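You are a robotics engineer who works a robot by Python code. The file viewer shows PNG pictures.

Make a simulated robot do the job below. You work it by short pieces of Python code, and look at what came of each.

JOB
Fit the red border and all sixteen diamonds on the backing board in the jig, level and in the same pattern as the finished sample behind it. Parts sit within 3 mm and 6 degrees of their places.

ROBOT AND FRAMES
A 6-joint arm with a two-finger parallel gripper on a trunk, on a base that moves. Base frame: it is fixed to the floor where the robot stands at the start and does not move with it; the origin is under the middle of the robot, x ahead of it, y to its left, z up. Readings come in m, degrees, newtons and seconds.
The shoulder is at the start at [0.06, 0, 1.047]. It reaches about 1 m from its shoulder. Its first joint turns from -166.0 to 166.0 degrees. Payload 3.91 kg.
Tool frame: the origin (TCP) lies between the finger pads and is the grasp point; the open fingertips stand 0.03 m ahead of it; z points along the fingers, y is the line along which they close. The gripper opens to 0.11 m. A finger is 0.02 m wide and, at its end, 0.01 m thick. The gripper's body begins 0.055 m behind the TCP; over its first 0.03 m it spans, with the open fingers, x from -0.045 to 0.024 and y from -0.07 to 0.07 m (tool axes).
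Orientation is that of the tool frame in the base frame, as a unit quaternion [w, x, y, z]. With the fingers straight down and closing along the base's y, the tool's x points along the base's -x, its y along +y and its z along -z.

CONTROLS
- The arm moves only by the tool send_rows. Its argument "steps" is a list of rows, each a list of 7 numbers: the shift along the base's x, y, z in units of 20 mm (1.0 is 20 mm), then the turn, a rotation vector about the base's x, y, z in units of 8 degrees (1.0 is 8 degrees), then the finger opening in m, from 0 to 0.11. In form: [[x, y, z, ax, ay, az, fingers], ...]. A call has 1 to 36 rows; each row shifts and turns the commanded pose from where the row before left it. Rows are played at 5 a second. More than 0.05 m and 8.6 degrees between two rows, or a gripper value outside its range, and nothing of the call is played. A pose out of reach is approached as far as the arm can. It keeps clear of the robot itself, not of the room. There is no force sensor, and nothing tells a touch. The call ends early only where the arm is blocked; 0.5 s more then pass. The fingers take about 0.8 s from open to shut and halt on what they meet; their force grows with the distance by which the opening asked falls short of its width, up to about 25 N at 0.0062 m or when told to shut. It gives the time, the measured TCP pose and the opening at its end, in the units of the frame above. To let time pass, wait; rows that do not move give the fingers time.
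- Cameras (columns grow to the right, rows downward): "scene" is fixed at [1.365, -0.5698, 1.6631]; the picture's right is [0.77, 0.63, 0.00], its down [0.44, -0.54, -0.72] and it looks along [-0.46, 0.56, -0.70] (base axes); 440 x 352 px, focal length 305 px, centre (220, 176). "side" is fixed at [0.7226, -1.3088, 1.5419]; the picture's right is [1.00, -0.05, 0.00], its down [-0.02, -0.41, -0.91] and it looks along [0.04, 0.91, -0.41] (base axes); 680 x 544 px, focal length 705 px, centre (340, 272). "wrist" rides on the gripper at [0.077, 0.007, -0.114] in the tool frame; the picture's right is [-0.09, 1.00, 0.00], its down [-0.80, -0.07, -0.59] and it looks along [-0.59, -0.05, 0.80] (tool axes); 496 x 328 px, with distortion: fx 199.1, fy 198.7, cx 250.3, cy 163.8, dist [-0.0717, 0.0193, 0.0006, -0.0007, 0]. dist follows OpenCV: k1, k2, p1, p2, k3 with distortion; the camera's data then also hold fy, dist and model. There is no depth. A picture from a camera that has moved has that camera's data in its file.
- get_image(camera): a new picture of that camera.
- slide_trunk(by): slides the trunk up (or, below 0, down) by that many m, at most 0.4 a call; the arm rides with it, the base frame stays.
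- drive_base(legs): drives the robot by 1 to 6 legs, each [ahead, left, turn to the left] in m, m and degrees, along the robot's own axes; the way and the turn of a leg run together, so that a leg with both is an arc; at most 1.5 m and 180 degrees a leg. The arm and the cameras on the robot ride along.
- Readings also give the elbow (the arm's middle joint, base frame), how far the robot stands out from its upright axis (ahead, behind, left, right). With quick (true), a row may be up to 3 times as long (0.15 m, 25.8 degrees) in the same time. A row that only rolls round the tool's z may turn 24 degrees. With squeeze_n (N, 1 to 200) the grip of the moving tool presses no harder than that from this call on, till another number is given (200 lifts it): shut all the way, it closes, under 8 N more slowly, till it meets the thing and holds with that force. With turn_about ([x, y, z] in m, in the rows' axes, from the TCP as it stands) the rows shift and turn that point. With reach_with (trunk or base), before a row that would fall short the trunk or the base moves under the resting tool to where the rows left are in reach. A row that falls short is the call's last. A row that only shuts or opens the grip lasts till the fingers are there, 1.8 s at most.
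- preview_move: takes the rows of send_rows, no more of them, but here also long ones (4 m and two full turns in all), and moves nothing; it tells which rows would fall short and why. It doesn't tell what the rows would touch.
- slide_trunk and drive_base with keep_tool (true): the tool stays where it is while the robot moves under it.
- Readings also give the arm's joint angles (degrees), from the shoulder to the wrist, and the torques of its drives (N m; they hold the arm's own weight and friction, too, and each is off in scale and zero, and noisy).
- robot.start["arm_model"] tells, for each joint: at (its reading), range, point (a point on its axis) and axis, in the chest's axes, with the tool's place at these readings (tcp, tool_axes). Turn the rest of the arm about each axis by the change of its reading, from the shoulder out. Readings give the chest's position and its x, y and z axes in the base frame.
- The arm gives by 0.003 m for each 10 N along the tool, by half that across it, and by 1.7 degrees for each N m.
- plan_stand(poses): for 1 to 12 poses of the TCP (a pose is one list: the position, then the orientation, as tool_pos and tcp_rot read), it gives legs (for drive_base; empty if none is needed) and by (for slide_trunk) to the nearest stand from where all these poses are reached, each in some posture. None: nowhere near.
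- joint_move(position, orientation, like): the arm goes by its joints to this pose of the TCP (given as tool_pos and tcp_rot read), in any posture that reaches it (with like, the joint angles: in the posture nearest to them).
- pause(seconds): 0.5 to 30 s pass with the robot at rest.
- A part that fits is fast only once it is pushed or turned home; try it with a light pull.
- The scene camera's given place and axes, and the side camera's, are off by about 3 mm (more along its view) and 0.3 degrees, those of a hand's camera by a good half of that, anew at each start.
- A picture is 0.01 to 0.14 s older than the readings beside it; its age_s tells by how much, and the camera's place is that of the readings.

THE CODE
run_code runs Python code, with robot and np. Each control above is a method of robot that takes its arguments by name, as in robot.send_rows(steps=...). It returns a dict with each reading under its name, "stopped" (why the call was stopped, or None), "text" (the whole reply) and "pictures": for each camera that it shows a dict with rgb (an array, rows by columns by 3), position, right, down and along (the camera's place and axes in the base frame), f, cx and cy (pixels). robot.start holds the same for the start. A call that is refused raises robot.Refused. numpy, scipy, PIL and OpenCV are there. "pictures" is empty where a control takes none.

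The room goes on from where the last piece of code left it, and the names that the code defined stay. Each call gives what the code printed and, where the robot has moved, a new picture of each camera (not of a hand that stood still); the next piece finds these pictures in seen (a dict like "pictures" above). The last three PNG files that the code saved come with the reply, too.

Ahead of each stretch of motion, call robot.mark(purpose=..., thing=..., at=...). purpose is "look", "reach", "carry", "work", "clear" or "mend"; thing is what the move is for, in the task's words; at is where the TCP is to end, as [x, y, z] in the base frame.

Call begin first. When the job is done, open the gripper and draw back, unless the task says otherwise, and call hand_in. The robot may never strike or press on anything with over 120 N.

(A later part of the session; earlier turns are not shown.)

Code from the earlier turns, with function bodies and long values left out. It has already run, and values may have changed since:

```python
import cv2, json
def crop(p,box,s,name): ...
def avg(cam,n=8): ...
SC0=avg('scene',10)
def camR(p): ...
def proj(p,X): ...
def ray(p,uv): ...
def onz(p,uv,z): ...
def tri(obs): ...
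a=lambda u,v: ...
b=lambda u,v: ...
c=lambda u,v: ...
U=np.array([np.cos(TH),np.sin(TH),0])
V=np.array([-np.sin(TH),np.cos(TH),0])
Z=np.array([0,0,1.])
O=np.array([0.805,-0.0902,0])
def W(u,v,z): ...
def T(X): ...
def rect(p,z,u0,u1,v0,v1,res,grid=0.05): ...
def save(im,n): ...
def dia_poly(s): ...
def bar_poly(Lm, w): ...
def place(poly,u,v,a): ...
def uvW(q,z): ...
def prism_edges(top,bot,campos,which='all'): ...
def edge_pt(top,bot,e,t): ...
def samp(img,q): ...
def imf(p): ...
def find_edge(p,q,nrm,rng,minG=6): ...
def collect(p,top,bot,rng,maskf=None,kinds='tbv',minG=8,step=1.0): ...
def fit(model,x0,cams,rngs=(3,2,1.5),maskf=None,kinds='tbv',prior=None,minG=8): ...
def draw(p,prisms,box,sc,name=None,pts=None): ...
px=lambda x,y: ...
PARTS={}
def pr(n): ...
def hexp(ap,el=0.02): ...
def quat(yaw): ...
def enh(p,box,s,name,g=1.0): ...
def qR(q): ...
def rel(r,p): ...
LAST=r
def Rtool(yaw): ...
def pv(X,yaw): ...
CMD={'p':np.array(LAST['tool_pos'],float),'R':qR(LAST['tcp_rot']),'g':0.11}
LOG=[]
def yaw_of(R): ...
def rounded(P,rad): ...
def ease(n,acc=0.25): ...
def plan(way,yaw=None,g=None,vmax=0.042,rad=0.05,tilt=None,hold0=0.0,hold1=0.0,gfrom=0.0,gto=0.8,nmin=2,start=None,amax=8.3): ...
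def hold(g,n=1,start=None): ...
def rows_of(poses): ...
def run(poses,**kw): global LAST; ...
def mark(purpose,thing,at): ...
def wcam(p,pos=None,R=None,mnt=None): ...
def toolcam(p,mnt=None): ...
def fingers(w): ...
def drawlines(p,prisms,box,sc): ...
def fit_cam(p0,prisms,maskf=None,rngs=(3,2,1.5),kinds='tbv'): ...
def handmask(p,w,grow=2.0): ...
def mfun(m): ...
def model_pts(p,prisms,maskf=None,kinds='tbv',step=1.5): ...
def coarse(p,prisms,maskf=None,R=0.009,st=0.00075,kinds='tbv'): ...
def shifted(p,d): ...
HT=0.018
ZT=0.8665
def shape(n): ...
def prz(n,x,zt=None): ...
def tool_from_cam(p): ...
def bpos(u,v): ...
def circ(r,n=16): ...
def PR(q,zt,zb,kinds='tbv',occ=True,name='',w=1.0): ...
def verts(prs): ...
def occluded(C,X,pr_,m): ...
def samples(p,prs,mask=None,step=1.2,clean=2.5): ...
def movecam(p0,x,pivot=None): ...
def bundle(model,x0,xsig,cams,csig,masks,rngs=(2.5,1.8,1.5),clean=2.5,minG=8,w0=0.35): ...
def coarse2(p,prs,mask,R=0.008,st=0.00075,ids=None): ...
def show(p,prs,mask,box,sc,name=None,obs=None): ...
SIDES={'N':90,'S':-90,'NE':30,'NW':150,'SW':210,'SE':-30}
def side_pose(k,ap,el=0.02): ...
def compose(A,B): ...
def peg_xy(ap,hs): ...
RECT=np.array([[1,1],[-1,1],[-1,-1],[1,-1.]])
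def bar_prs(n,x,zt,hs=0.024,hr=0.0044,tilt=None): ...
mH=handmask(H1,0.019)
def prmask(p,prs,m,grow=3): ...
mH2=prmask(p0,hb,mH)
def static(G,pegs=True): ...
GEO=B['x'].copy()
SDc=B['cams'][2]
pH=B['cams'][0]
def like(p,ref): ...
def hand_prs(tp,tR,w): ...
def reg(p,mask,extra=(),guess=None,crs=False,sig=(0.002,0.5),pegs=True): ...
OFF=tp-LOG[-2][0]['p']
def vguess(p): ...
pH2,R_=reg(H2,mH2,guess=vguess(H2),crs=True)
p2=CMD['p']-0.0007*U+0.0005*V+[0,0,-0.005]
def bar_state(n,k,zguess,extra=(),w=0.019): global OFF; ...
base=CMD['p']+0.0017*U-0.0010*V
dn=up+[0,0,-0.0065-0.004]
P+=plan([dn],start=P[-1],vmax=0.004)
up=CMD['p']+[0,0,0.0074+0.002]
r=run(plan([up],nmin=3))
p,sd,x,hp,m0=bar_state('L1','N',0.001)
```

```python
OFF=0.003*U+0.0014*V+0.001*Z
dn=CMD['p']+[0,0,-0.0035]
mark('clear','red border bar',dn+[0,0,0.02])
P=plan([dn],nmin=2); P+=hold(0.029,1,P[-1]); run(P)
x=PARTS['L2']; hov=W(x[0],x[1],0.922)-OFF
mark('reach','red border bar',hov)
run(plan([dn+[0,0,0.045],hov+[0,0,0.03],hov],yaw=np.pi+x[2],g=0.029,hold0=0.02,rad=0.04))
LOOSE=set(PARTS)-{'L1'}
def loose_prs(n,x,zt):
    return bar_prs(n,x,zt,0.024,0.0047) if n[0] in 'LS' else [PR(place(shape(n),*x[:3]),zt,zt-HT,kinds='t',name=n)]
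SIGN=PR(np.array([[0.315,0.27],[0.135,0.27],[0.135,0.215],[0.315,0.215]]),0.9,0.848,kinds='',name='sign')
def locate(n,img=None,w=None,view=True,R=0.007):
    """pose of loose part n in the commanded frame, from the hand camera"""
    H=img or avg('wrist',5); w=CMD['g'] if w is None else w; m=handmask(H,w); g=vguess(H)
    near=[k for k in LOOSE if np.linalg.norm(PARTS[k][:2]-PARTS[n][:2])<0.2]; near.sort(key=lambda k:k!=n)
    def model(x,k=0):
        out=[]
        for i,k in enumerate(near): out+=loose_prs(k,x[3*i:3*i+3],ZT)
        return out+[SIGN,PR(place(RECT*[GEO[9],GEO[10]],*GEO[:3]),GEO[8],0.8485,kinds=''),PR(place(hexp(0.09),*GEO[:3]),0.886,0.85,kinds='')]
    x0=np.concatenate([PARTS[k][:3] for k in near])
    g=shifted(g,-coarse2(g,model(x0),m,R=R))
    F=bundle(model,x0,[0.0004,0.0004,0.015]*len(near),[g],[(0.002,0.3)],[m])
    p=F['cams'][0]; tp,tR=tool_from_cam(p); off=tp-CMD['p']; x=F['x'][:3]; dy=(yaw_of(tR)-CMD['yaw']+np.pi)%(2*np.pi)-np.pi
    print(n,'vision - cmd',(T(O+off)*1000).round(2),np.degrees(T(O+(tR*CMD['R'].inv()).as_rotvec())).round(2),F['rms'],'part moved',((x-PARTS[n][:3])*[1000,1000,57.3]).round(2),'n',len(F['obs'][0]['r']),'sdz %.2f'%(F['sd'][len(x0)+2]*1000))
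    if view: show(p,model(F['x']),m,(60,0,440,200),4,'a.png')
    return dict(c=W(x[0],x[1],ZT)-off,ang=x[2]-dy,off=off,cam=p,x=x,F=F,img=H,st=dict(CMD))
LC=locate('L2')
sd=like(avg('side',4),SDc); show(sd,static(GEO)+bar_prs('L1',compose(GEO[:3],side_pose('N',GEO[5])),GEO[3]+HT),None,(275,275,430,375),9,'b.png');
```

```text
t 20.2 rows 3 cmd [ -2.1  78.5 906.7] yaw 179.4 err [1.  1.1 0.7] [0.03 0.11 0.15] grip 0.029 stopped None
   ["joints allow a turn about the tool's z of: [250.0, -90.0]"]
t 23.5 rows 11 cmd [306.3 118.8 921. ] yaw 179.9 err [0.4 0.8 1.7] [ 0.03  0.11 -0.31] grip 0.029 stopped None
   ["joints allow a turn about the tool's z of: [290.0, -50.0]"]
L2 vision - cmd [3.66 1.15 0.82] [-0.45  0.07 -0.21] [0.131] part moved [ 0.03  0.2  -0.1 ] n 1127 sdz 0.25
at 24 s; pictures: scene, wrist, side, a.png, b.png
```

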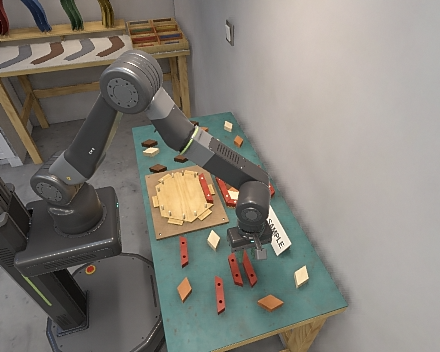

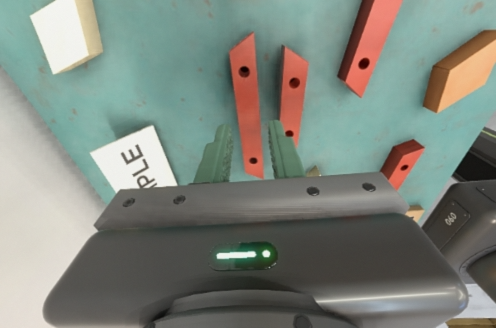

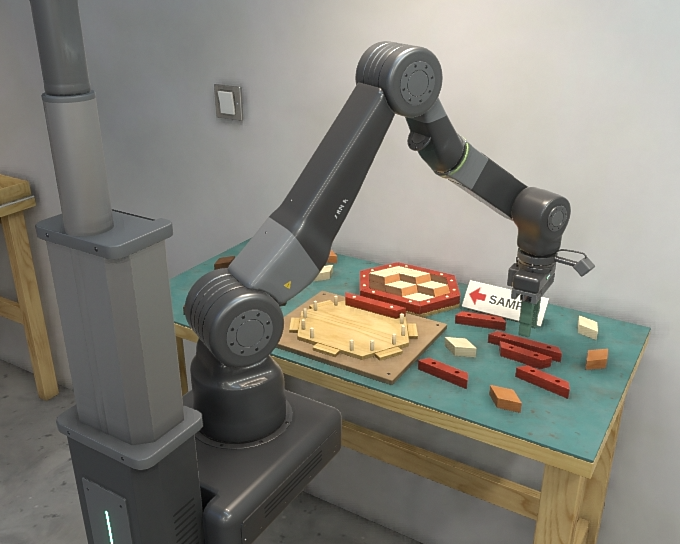

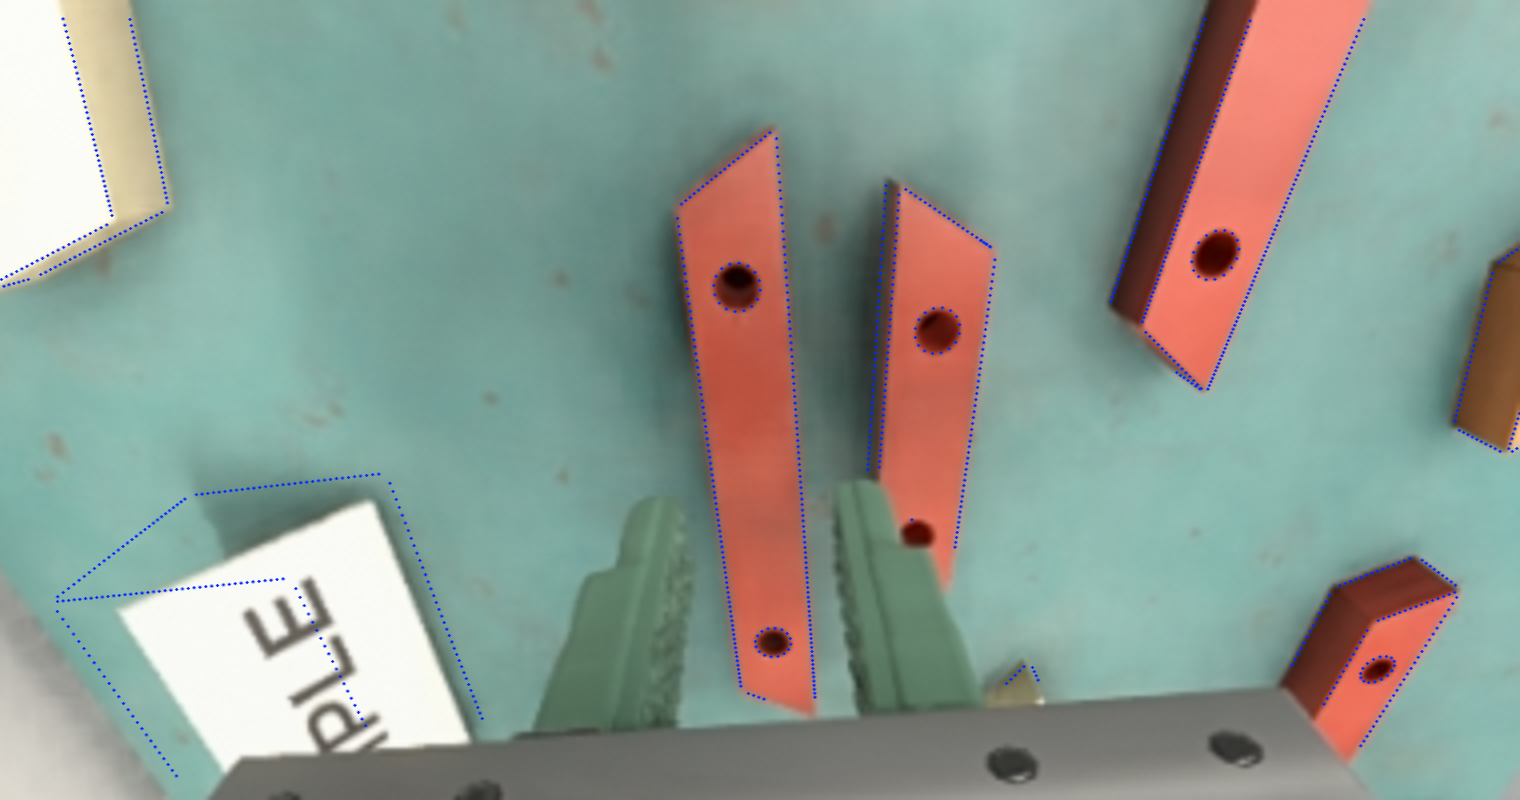

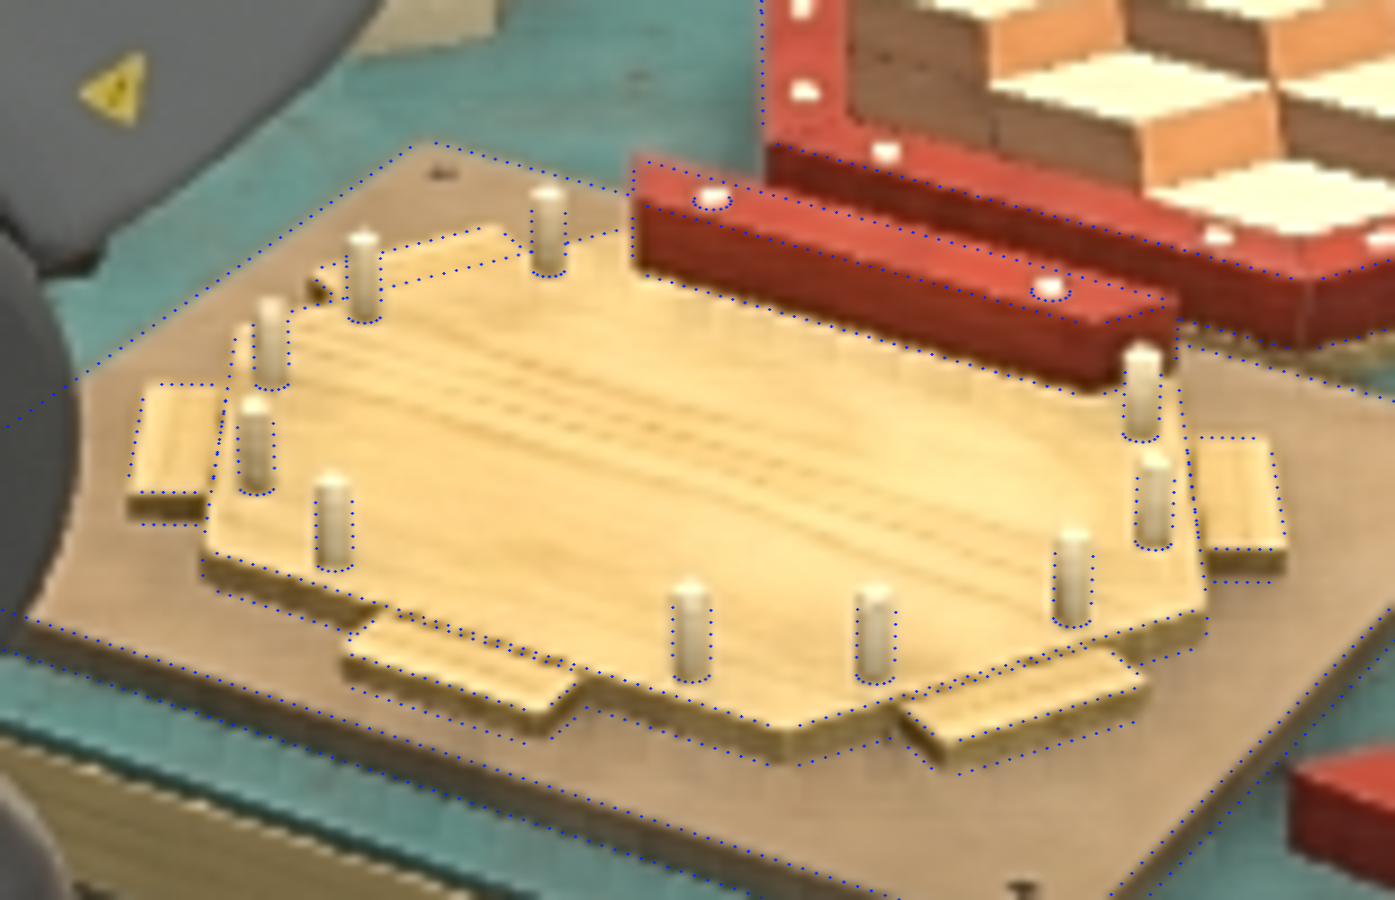

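```python
H3=pH2  # pictures so far: pH (hover), pH2 (bar 10 mm up)
NAMES='bu bv ba zb apb pap hsS hsL pr ph ptr zjo jx jy ju jv ja su sv sa zs sap zj ch cap cw cl HT LL LS bw hr side'.split()
G=dict(bu=GEO[0],bv=GEO[1],ba=GEO[2],zb=GEO[3],apb=GEO[4],pap=GEO[5],hsS=0.024,hsL=0.044,pr=0.0039,ph=0.0205,ptr=0.003,zjo=GEO[8],jx=GEO[9],jy=GEO[10],ju=GEO[0],jv=GEO[1],ja=GEO[2],su=GEO[11],sv=GEO[12],sa=GEO[13],zs=GEO[14],sap=GEO[15],zj=0.8597,ch=0.0068,cap=GEO[19],cw=GEO[20],cl=GEO[21],HT=0.0185,LL=0.1308,LS=0.0908,bw=0.02,hr=0.0046,side=0.0391)
def pegs_uv(g):
    return {k:place(place(np.array([[-h,0],[h,0]]),*side_pose(k,g['pap'])),g['bu'],g['bv'],g['ba']) for k in SIDES for h in [g['hsL'] if k in('N','S') else g['hsS']]}
def bar_t(g,k): return compose([g['bu'],g['bv'],g['ba']],side_pose(k,g['pap']))
def bar2(g,long,x,zt,holes='t',kinds='tbv',name='bar',w=1.0):
    h=g['hsL'] if long else g['hsS']
    return [PR(place(bar_poly(g['LL'] if long else g['LS'],g['bw']),*x[:3]),zt,zt-g['HT'],name=name,kinds=kinds,w=w)]+[PR(circ(g['hr'])+q,zt,zt-0.001,kinds=holes,occ=False,name=name+'h') for q in place(np.array([[-h,0],[h,0]]),*x[:3])]
def world(g,placed=(),tops=True):
    B=[g['bu'],g['bv'],g['ba']]; J=[g['ju'],g['jv'],g['ja']]
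    out=[PR(place(hexp(g['apb']),*B),g['zb'],g['zj'],name='board',kinds='t'),PR(place(RECT*[g['jx'],g['jy']],*J),g['zjo'],0.8485,kinds='t',name='jig',w=0.5),
       PR(place(hexp(g['sap']),g['su'],g['sv'],g['sa']),g['zs'],g['zs']-0.018,kinds='t',name='sample',w=0.6)]
    for k in SIDES: out.append(PR(place(RECT*[g['cl'],g['cw']],*compose(J,side_pose(k,g['cap']))),g['zj']+g['ch'],g['zj'],kinds='t',name='cleat',w=0.5))
    for k,qs in pegs_uv(g).items():
        if k in placed: continue
        for q in qs:
            out.append(PR(circ(g['pr'])+q,g['zb']+g['ph']-0.0015,g['zb'],kinds='bv',name='peg'))
            if tops: out.append(PR(circ(g['ptr'],12)+q,g['zb']+g['ph'],g['zb']+g['ph']-0.001,kinds='t',occ=False,name='pegtop',w=0.7))
    return out
def upd(g,keys,x): g=dict(g); g.update(zip(keys,x)); return g
keys=['zb','apb','pap','hsS','hsL','pr','ph','ptr','zjo','jx','jy','ju','jv','ja','su','sv','sa','zs','sap','ch','cap','cw','cl','bu','bv','ba']
sg=[.002,.001,.001,.001,.001,.001,.002,.001,.002,.002,.002,.002,.002,.01,.002,.002,.01,.002,.001,.002,.002,.002,.002,.002,.002,.01]
def mdl(x,k):
    g=upd(G,keys,x)
    if k==1: g.update(bu=g['bu']+x[-3],bv=g['bv']+x[-2],ba=g['ba']+x[-1])
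    return world(g,tops=k<2)
mm=prmask(pH2,bar_prs('L1',compose(GEO[:3],side_pose('N',GEO[5])),GEO[3]+HT+0.0105),mH)
B=bundle(mdl,[G[k] for k in keys]+[0,0,0],sg+[.001,.001,.01],[pH,pH2,SC0,SDc],[(0.002,0.5),(0.002,0.5),None,(0.001,0.05)],[mH2,mm,None,None],clean=1.6,rngs=(1.8,1.5,1.2))
print({k:round(v*1000,2) for k,v in zip(keys,B['x'])},B['x'][-3:]*1000,B['sd'][26:29]*1000,B['rms'])
for c_,st in zip(B['cams'][:2],(LOG[2][0],LOG[3][0])):
    tp,tR=tool_from_cam(c_); print((T(O+tp-st['p'])*1000).round(2),np.degrees(T(O+(tR*st['R'].inv()).as_rotvec())).round(2))
show(B['cams'][0],mdl(B['x'],0),mH2,(215,0,480,190),6,'a.png');show(B['cams'][1],mdl(B['x'],1),None,(205,0,496,190),5,'b.png');
```

```text
{'zb': np.float64(867.66), 'apb': np.float64(89.29), 'pap': np.float64(79.61), 'hsS': np.float64(24.01), 'hsL': np.float64(44.03), 'pr': np.float64(3.96), 'ph': np.float64(19.69), 'ptr': np.float64(3.22), 'zjo': np.float64(858.03), 'jx': np.float64(149.87), 'jy': np.float64(119.57), 'ju': np.float64(-0.09), 'jv': np.float64(0.51), 'ja': np.float64(-5.07), 'su': np.float64(11.85), 'sv': np.float64(222.93), 'sa': np.float64(-4.2), 'zs': np.float64(874.94), 'sap': np.float64(89.7), 'ch': np.float64(6.63), 'cap': np.float64(98.79), 'cw': np.float64(9.29), 'cl': np.float64(24.82), 'bu': np.float64(-0.19), 'bv': np.float64(0.66), 'ba': np.float64(-5.35)} [ 0.25085149 -0.35090195 -1.9758231 ] [0.23159179 0.19872547 1.93689909] [0.077, 0.071, 0.126, 0.113]
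[3.03 1.25 0.86] [-0.44 -0.04  0.07]
[4.01 0.74 0.47] [-0.32  0.01  0.02]
at 24 s; pictures: a.png, b.png
```

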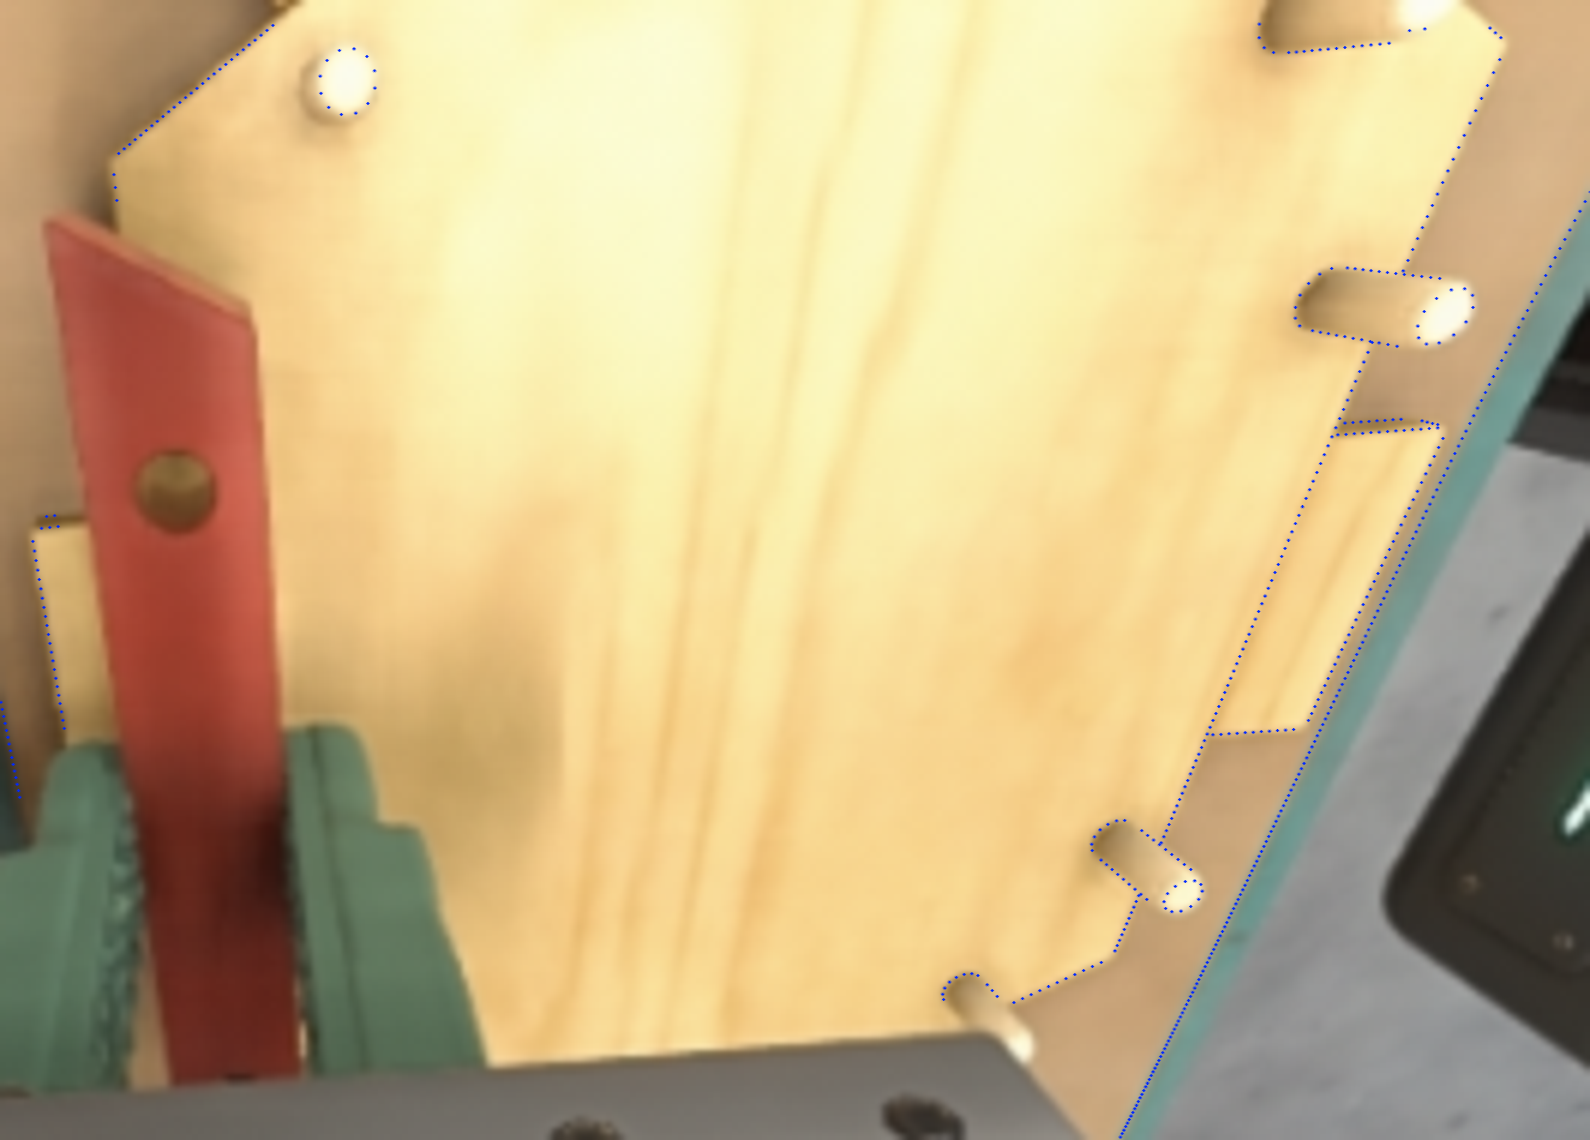

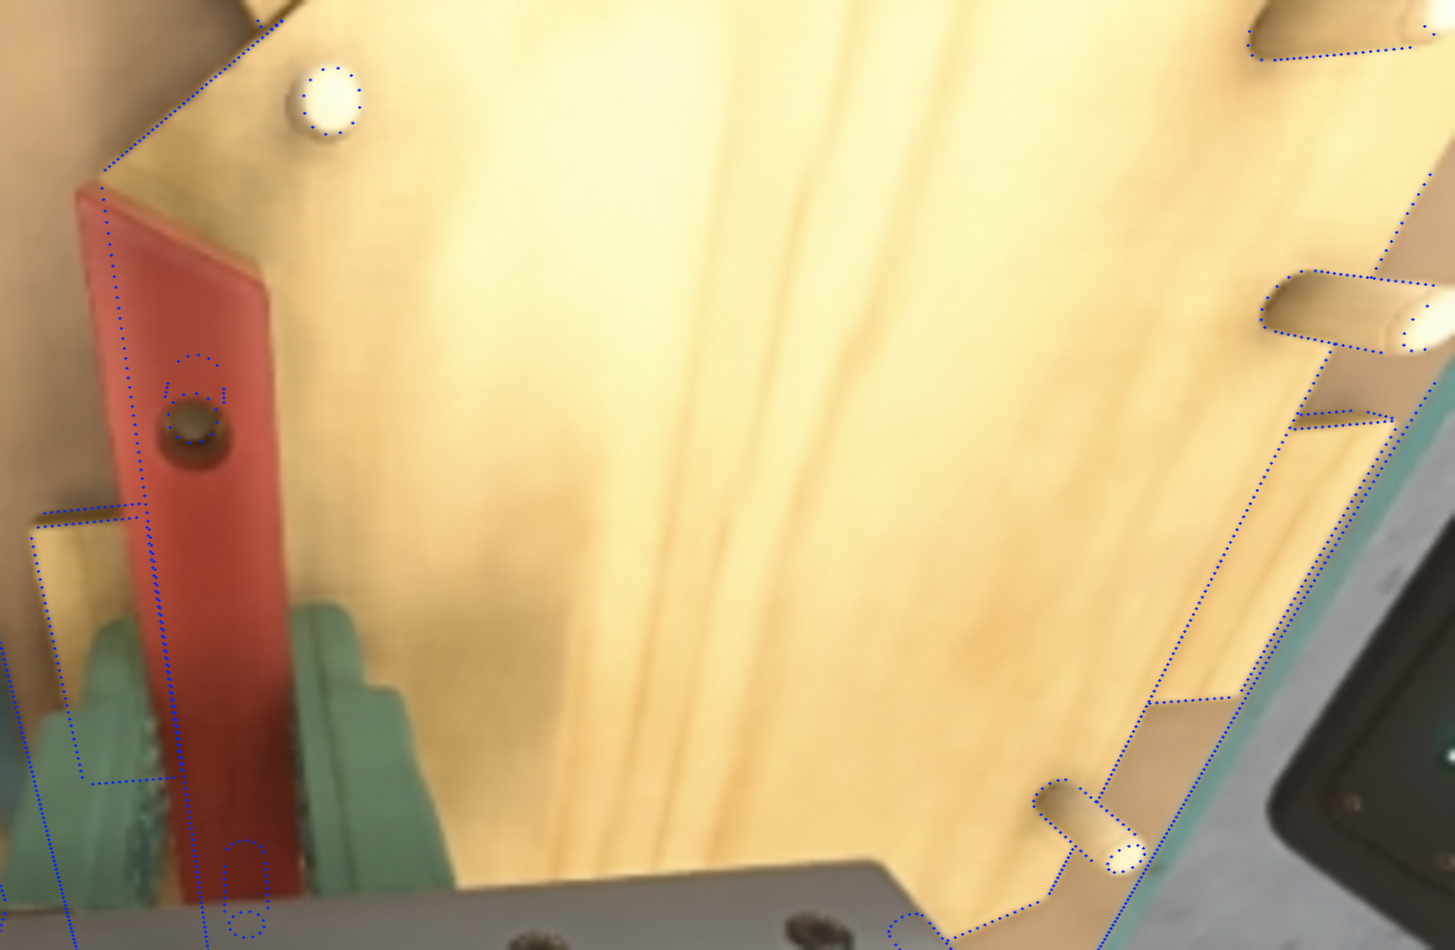

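```python
G=upd(G,keys,B['x']); SDc=B['cams'][3]; HT=0.0185
PLACED={'N':np.r_[bar_t(G,'N')]}
DATA=[]
def pick(L,n,yaw,depth,gopen=None,dx=0.0):
    global HELD,OFF
    g=L['c']+[0,0,0.03-depth]+dx*(np.cos(yaw)*U+np.sin(yaw)*V)
    mark('reach',thing(n),g)
    P=plan([g+[0,0,0.02],g],yaw=yaw,g=gopen,vmax=0.016,rad=0.015,hold1=0.015); P+=hold(0.0,1,P[-1]); r=run(P)
    OFF=L['off']; L2=locate(n,w=r['grip_width'],view=False,R=0.003); LOOSE.discard(n)
    tp,tR=tool_from_cam(L2['cam']); x=L2['x']
    HELD=dict(n=n,c=tR.inv().apply(W(x[0],x[1],ZT)-tp),ang=(x[2]-yaw_of(tR)+np.pi)%(2*np.pi)-np.pi,w=r['grip_width'],L=L2)
    DATA.append((n,L,L2)); print('held top centre in tool',(HELD['c']*1000).round(2),'angle',np.degrees(HELD['ang']).round(2))
def thing(n): return {'L':'red border bar','S':'red border bar','c':'cream diamond','d':'dark brown diamond','o':'orange diamond'}[n[0]]
def tool_for(x,zt,yaw):
    """tool position (vision frame) that puts the held part's top centre at x,zt"""
    return W(x[0],x[1],zt)-Rtool(yaw).apply(HELD['c'])
def near_yaw(y,ref): return ref+(y-ref+np.pi)%(2*np.pi)-np.pi
OFFJ=0.0035*U+0.0005*V+0.0008*Z
def carry(x,zt,yaw,lift=0.965,offj=None):
    hov=tool_for(x,zt,yaw)-(OFFJ if offj is None else offj); p=CMD['p']
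    mark('carry',thing(HELD['n']),hov)
    return run(plan([np.r_[p[:2],lift],np.r_[hov[:2],max(lift,hov[2]+0.02)],hov],yaw=yaw,hold0=0.04,hold1=0.015,rad=0.04))
pick(LC,'L2',near_yaw(LC['ang']+np.pi,CMD['yaw']),0.011)
t=bar_t(G,'S'); carry(t,G['zb']+G['ph']+0.005+HT,near_yaw(t[2]-HELD['ang'],CMD['yaw']))
def placed_prs(g,PL,w=1.0):
    out=[]
    for k,x in PL.items():
        if k in SIDES: out+=bar2(g,k in('N','S'),x,g['zb']+g['HT'],holes='',name=k,w=w)
        else: out.append(PR(place(dia_poly(g['side']),*x[:3]),g['zb']+g['HT'],g['zb'],name=k,w=w))
    return out
def held_prs(g,x,zt,kinds='tbv'):
    n=HELD['n']
    return bar2(g,n[0]=='L',x,zt,name='held',kinds=kinds) if n[0] in 'LS' else [PR(place(dia_poly(g['side']),*x[:3]),zt,zt-g['HT'],name='held',kinds=kinds)]
def look_bar(k,view=True,off=None):
    global OFF
    H=avg('wrist',6); m0=handmask(H,HELD['w']); g0=wcam(H,CMD['p']+(OFFJ if off is None else off))
    def held_x(p):
        tp,tR=tool_from_cam(p); c=T(tp+tR.apply(HELD['c'])); return np.array([c[0],c[1],yaw_of(tR)+HELD['ang'],c[2]])
    h=held_x(g0); m=prmask(g0,held_prs(G,h,h[3]),m0)
    g0=shifted(g0,-coarse2(g0,world(G,PLACED)+placed_prs(G,PLACED),m,R=0.005))
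    ks=list(PLACED)
    def mdl(x,kk=0):
        g=upd(G,['bu','bv','ba'],x[:3]); return world(g,PLACED)+placed_prs(g,{q:x[3+3*i:6+3*i] for i,q in enumerate(ks)},0.7)
    R_=bundle(mdl,np.r_[G['bu'],G['bv'],G['ba'],np.concatenate([PLACED[q] for q in ks])],[.0004,.0004,.004]+[.0005,.0005,.008]*len(ks),[g0],[(0.002,0.4)],[m],clean=1.8)
    p=R_['cams'][0]; g=upd(G,['bu','bv','ba'],R_['x'][:3]); tp,tR=tool_from_cam(p); OFF=tp-CMD['p']; h=held_x(p)
    F=bundle(lambda x,kk:held_prs(G,x,x[3]),h,[.0015,.001,.01,.0006],[p],[None],[m0],clean=3); x=F['x']; t=bar_t(g,k)
    print('vision - cmd',(T(O+OFF)*1000).round(2),np.degrees(T(O+(tR*CMD['R'].inv()).as_rotvec())).round(2),R_['rms'],'board',((R_['x'][:3]-[G['bu'],G['bv'],G['ba']])*[1000,1000,57.3]).round(2),'sd',(R_['sd'][:2]*1000).round(2))
    e=np.r_[x[:2]-t[:2],(x[2]-t[2]+np.pi)%(2*np.pi)-np.pi,x[3]-G['HT']-G['zb']]
    print('held - predicted',((x-h)*[1000,1000,57.3,1000]).round(2),F['rms'],' bar - target',(e*[1000,1000,57.3,1000]).round(2),'torques',LAST['joint torques'])
    if view: show(p,mdl(R_['x'])+held_prs(G,x,x[3]),m0,(60,0,440,200),4,'a.png')
    return dict(e=e,p=p,g=g,x=x,R=R_,off=OFF,st=dict(CMD),m=m,m0=m0)
K=look_bar('S')
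```

```text
t 25.1 rows 5 cmd [305.6 119.3 884.7] yaw 180.0 err [ 3.1 -0.6  0.3] [-0.12  0.4   0.06] grip 0.0188 stopped None
   ["joints allow a turn about the tool's z of: [290.0, -50.0]"]
L2 vision - cmd [5.34 0.38 0.77] [-0.53  0.17  0.14] [0.122] part moved [ 0.28 -0.66  0.12] n 1024 sdz 0.23
held top centre in tool [-1.39 -0.09 18.95] angle 179.87
t 28.7 rows 13 cmd [ -2.7 -79.5 929. ] yaw 179.8 err [1.5 0.8 2.8] [-0.08  0.14  0.11] grip 0.0188 stopped None
   ["joints allow a turn about the tool's z of: [250.0, -90.0]"]
vision - cmd [ 4.01 -1.74  0.58] [-0.27 -0.1   0.13] [0.145] board [-0.19 -0.66  0.02] sd [0.22 0.17]
held - predicted [ 1.2  -0.25  0.48 -0.01] [0.107]  bar - target [ 1.9  -1.92  0.58 24.46] torques [-0.88, -11.51, 1.4, -2.88, -0.58, -0.01, -0.04]
at 29 s; pictures: scene, wrist, side, a.png
```

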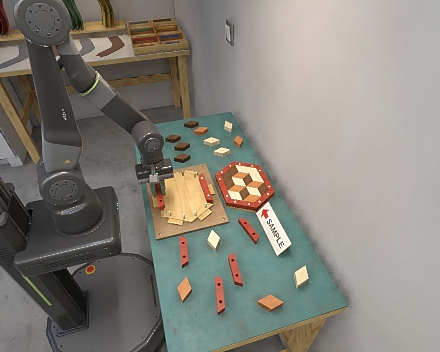

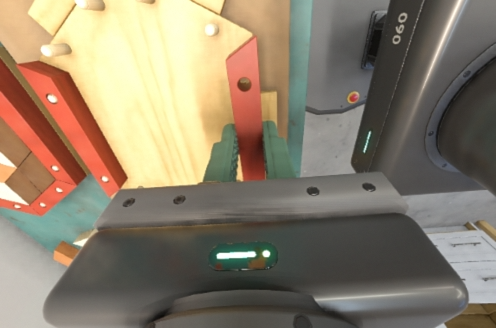

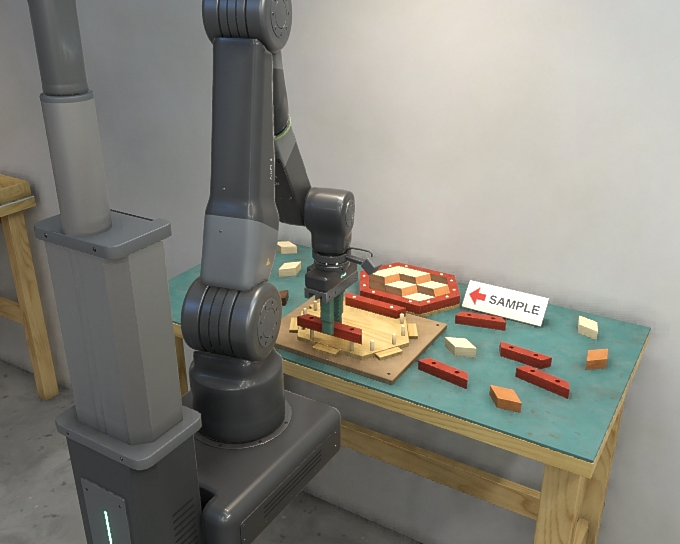

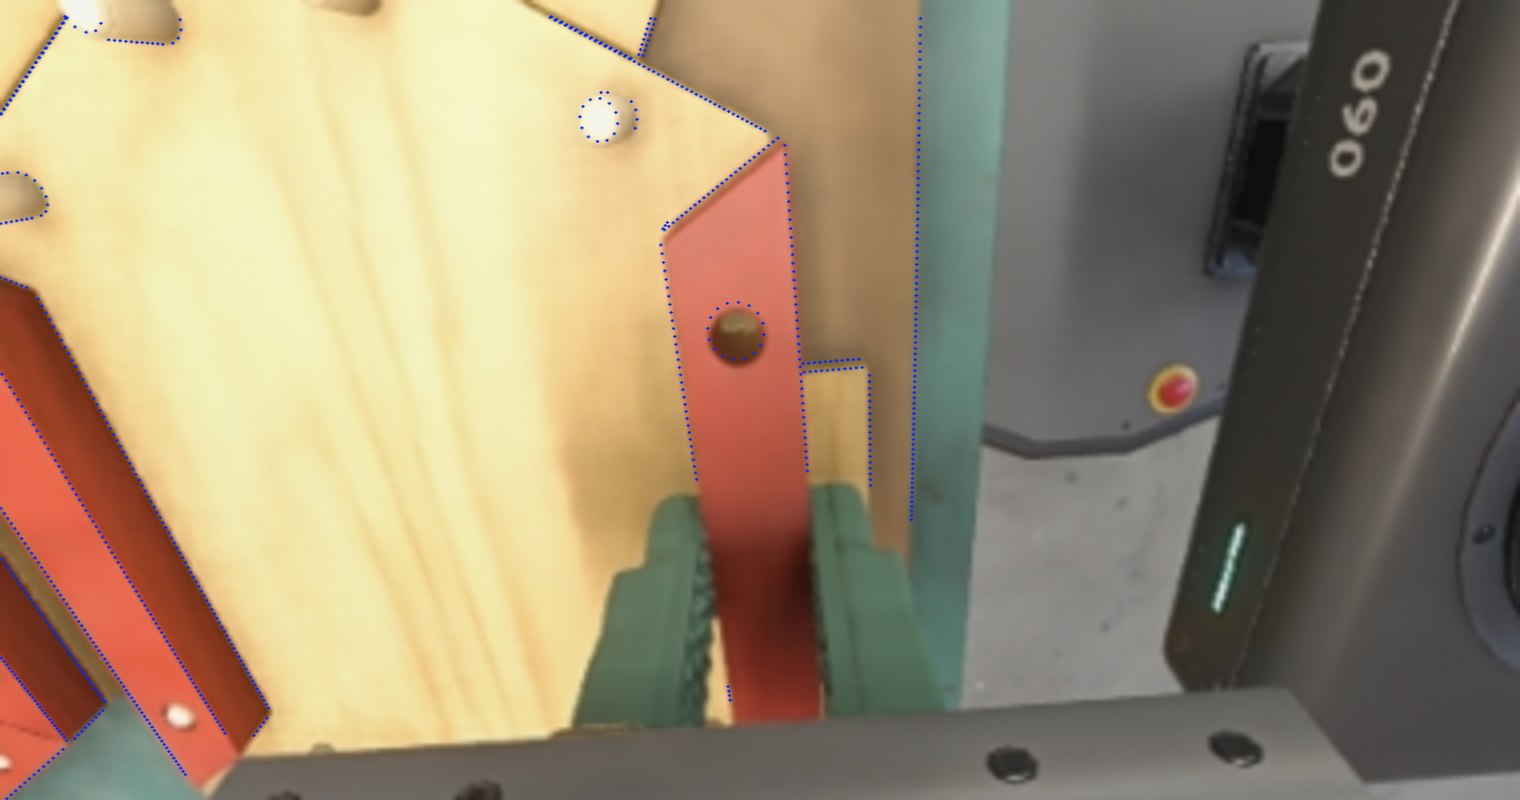

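```python
r=robot.pause(seconds=1.0); LAST=r
K2=look_bar('S',view=False,off=K['off'])
p=K2['p']; m0=K2['m0']; tp,tR=tool_from_cam(p); c_=T(tp+tR.apply(HELD['c'])); h=np.array([c_[0],c_[1],yaw_of(tR)+HELD['ang'],c_[2]])
F=bundle(lambda x,kk:held_prs(G,x,x[3]),h,[.0015,.001,.01,.0006],[p],[None],[m0],clean=3); o=F['obs'][0]
for key in sorted(set(zip(o['id'],np.where(o['id']==0,o['ia'],0),np.where(o['id']==0,o['ib'],0)))):
    k=(o['id']==key[0])&((o['id']>0)|((o['ia']==key[1])&(o['ib']==key[2]))); print(key,k.sum(),o['r'][k].round(1)[:16],o['w'][k].mean().round(2))
print(F['sd']*1000)
x=F['x']; im=show(p,held_prs(G,x,x[3]),m0,(205,25,290,190),7)
for q in (o['qo']-[205,25])*7: cv2.circle(im,(int(q[0]),int(q[1])),2,(0,255,0),-1)
save(im,'a.png')
```

```text
vision - cmd [ 3.96 -1.97  0.65] [-0.29 -0.11  0.17] [0.159] board [-0.18 -0.66  0.01] sd [0.22 0.17]
held - predicted [ 1.19 -0.25  0.48 -0.  ] [0.109]  bar - target [ 1.85 -2.17  0.63 24.54] torques [-0.57, -11.43, 1.48, -3.17, -0.48, 0.05, -0.07]
(np.int64(0), np.int64(0), np.int64(1)) 52 [0.1 0.1 0.2 0.3 0.4 0.4 0.5 0.4 0.3 0.3 0.3 0.2 0.3 0.3 0.4 0.5] 0.86
(np.int64(0), np.int64(1), np.int64(2)) 26 [ 0.9  0.   0.1  0.1 -0.  -0.1 -0.   0.   0.   0.1  0.  -0.  -0.1  0.
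  0.1  0.1] 1.0
(np.int64(0), np.int64(2), np.int64(3)) 46 [-0.4 -0.2 -0.2 -0.1  0.1 -0.  -0.1  0.1  0.2 -0.  -0.1  0.  -0.1 -0.4
 -0.2 -0.1] 0.89
(np.int64(2), np.int64(0), np.int64(0)) 12 [-1.3 -1.2 -0.8 -0.   0.7  1.1  1.   0.4  0.  -0.7 -1.  -1.3] 0.95
[0.10709746 0.13303613 2.65445812 0.4860932 ]
at 30 s; pictures: scene, wrist, side, a.png
```

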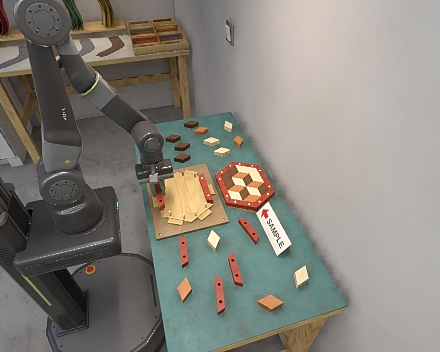

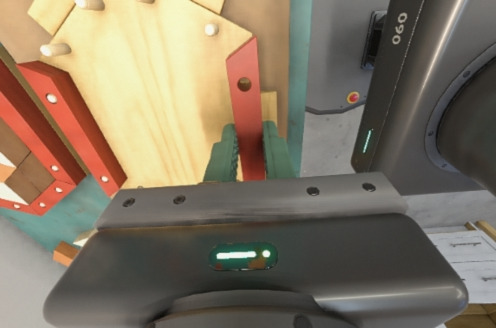

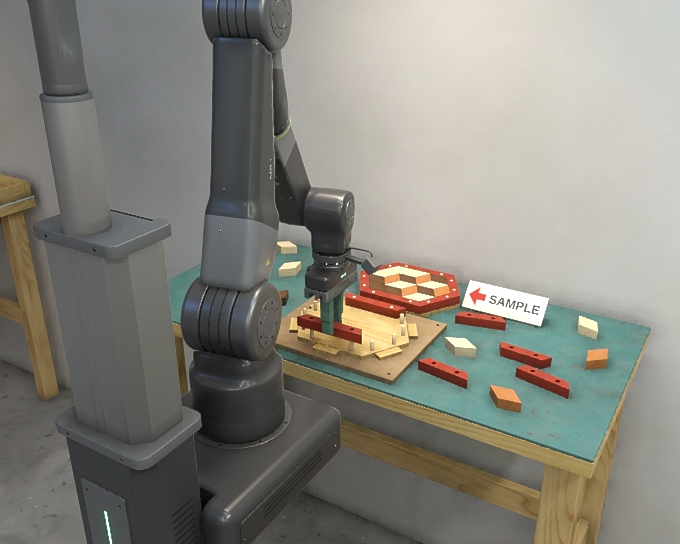

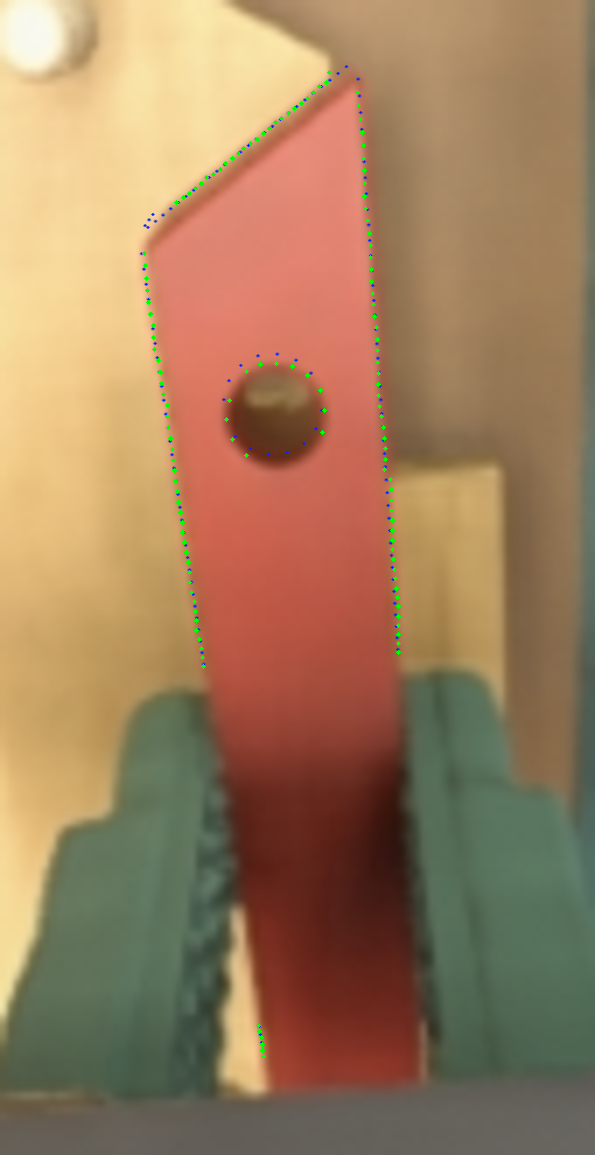

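```python
def prism_edges(top,bot,campos,which='all'):
    n=len(top); E=[]
    nr=np.cross(np.roll(top,-1,0)-top,top-bot); d=campos-top; vis=(nr*d).sum(1)/np.linalg.norm(nr,axis=1)/np.linalg.norm(d,axis=1)
    for i in range(n):
        j=(i+1)%n
        E.append(('t',i,j,vis[i]))
        if vis[i]>0.004: E.append(('b',i,j,vis[i]))
        if vis[i]*vis[i-1]<0: E.append(('v',i,i,0))
    return E
sh=np.array([0.5712,-0.4178,0])+0.0602*np.array([0.5599,0.8285,0])
for c_,r_ in LOG:
    d=T(c_['p'])-T(sh); az=np.degrees(np.arctan2(d[1],d[0])); q=r_['joint angles']
    print('az %.2f r %.3f'%(az,np.hypot(*d[:2])),'q1+az %.2f'%(q[0]+az),'q7-(az-yaw) %.2f'%(q[6]-az+np.degrees(c_['yaw'])),'sum %.1f'%(q[1]+q[3]+q[5]),q,r_['robot x, y, heading'],r_['chest position'],r_['chest axes'][0],r_['trunk travel left (down, up)'])
def held_prs(g,x,zt,kinds='tbv'):
    n=HELD['n']
    if n[0] in 'LS':
        out=bar2(g,n[0]=='L',x,zt,name='held',kinds=kinds,w=0.7)
        for q in out[1:]: q['w']=1.6
        return out
    return [PR(place(dia_poly(g['side']),*x[:3]),zt,zt-g['HT'],name='held',kinds=kinds)]
K2=look_bar('S',view=True,off=K['off'])
```

```text
az 138.53 r 0.527 q1+az 82.73 q7-(az-yaw) 6.85 sum 179.8 [-55.8, 44.7, 0.0, 83.0, 0.0, 52.1, 56.8] [0.5712, -0.4198, 55.7] [0.5706, -0.417, 1.0473] [0.5599, 0.8285, -0.0006] [-0.462, 0.078]
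az 138.72 r 0.532 q1+az 82.82 q7-(az-yaw) 6.79 sum 180.0 [-55.9, 48.8, 0.0, 82.5, 0.0, 48.7, 57.0] [0.5712, -0.4198, 55.8] [0.5705, -0.4168, 1.0473] [0.5599, 0.8285, -0.0007] [-0.462, 0.078]
az 89.15 r 0.425 q1+az 80.75 q7-(az-yaw) 8.77 sum 180.1 [-8.4, 34.3, 0.0, 100.0, 0.1, 45.8, -81.9] [0.5712, -0.4198, 55.7] [0.5719, -0.4174, 1.0475] [0.5599, 0.8285, -0.001] [-0.462, 0.078]
az 88.69 r 0.421 q1+az 80.79 q7-(az-yaw) 8.68 sum 179.9 [-7.9, 37.6, 0.0, 101.9, 0.1, 40.4, -82.1] [0.5712, -0.4197, 55.8] [0.5721, -0.4182, 1.0467] [0.5599, 0.8286, -0.0017] [-0.462, 0.078]
az 88.79 r 0.422 q1+az 80.99 q7-(az-yaw) 8.76 sum 179.9 [-7.8, 38.2, 0.0, 102.0, 0.1, 39.7, -82.1] [0.5712, -0.4198, 55.8] [0.5718, -0.4186, 1.0471] [0.5599, 0.8286, -0.0014] [-0.462, 0.078]
az 88.56 r 0.421 q1+az 80.76 q7-(az-yaw) 8.96 sum 179.5 [-7.8, 37.1, 0.0, 102.0, -0.2, 40.4, -81.9] [0.5713, -0.4198, 55.7] [0.5721, -0.4181, 1.0483] [0.56, 0.8285, -0.0004] [-0.462, 0.078]
az 88.56 r 0.421 q1+az 80.76 q7-(az-yaw) 8.76 sum 179.5 [-7.8, 36.7, 0.0, 102.1, -0.1, 40.7, -82.1] [0.5712, -0.4198, 55.8] [0.5723, -0.4182, 1.0455] [0.5598, 0.8286, -0.0016] [-0.462, 0.078]
az 88.56 r 0.421 q1+az 80.86 q7-(az-yaw) 8.56 sum 180.0 [-7.7, 37.3, 0.0, 102.1, 0.1, 40.6, -82.3] [0.5712, -0.4198, 55.7] [0.572, -0.4186, 1.0457] [0.5599, 0.8285, -0.0011] [-0.462, 0.078]
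az 55.31 r 0.560 q1+az 82.91 q7-(az-yaw) 6.97 sum 180.0 [27.6, 48.2, 0.0, 75.6, 0.1, 56.2, -117.6] [0.5712, -0.4198, 55.7] [0.5728, -0.4182, 1.0468] [0.5599, 0.8285, -0.0013] [-0.462, 0.078]
az 55.39 r 0.560 q1+az 83.09 q7-(az-yaw) 6.39 sum 180.3 [27.7, 51.7, 0.0, 76.3, 0.1, 52.3, -118.2] [0.5712, -0.4198, 55.8] [0.5729, -0.4182, 1.0467] [0.5599, 0.8286, -0.0014] [-0.462, 0.078]
az 87.83 r 0.263 q1+az 75.53 q7-(az-yaw) 13.69 sum 180.1 [-12.3, 20.8, 0.0, 126.8, 0.2, 32.5, -78.3] [0.5712, -0.4198, 55.8] [0.571, -0.4182, 1.0473] [0.5599, 0.8286, -0.0005] [-0.462, 0.078]
vision - cmd [ 4.07 -2.09  0.65] [-0.26 -0.15  0.19] [0.161] board [-0.19 -0.53 -0.08] sd [0.22 0.21]
held - predicted [ 0.12 -0.28  0.41  0.05] [0.152]  bar - target [ 1.05 -2.44  0.68 24.58] torques [-0.57, -11.43, 1.48, -3.17, -0.48, 0.05, -0.07]
at 30 s; pictures: a.png
```

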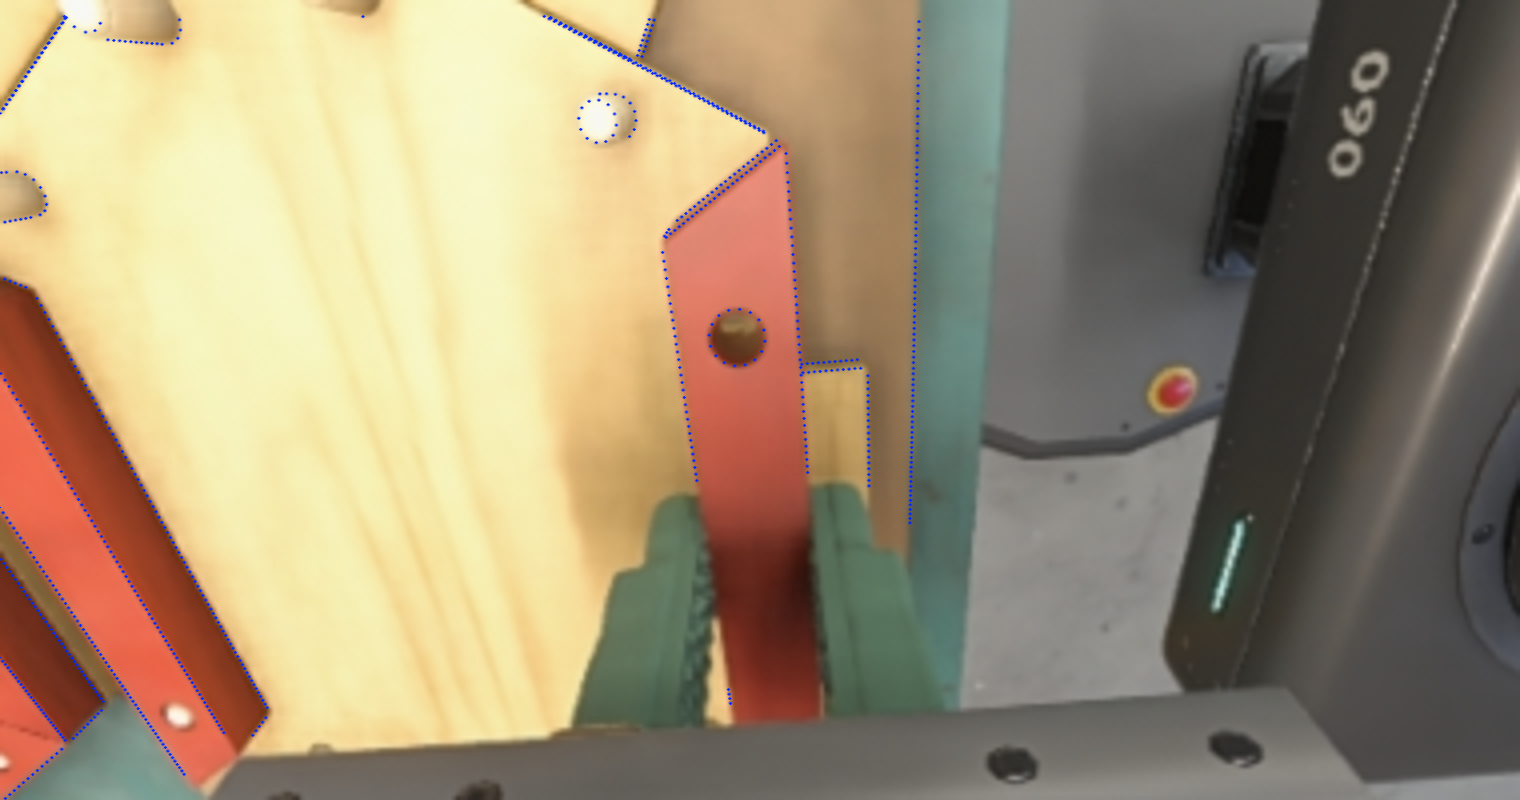

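```python
def correct(K,h,gain=1.0):
    e=K['e']; p=CMD['p']-gain*(e[0]*U+e[1]*V)+[0,0,h-e[3]]
    mark('carry',thing(HELD['n']),p)
    return run(plan([p],yaw=CMD['yaw']-gain*e[2],nmin=3))
correct(K2,0.0215)
K=look_bar('S',off=K2['off'])
```

```text
t 30.8 rows 3 cmd [ -3.8 -77.1 925.9] yaw 179.1 err [1.2 0.9 2.2] [-0.22  0.07 -0.04] grip 0.0188 stopped None
   ["joints allow a turn about the tool's z of: [250.0, -90.0]"]
vision - cmd [ 4.75 -1.43  1.23] [-0.32 -0.11 -0.1 ] [0.149] board [-0.07 -0.56 -0.07] sd [0.19 0.2 ]
held - predicted [ 0.02 -0.25  0.38 -0.02] [0.173]  bar - target [ 0.43  0.73 -0.33 22.02] torques [-0.26, -11.6, 1.35, -2.94, -0.4, -0.04, -0.11]
at 31 s; pictures: scene, wrist, side, a.png
```

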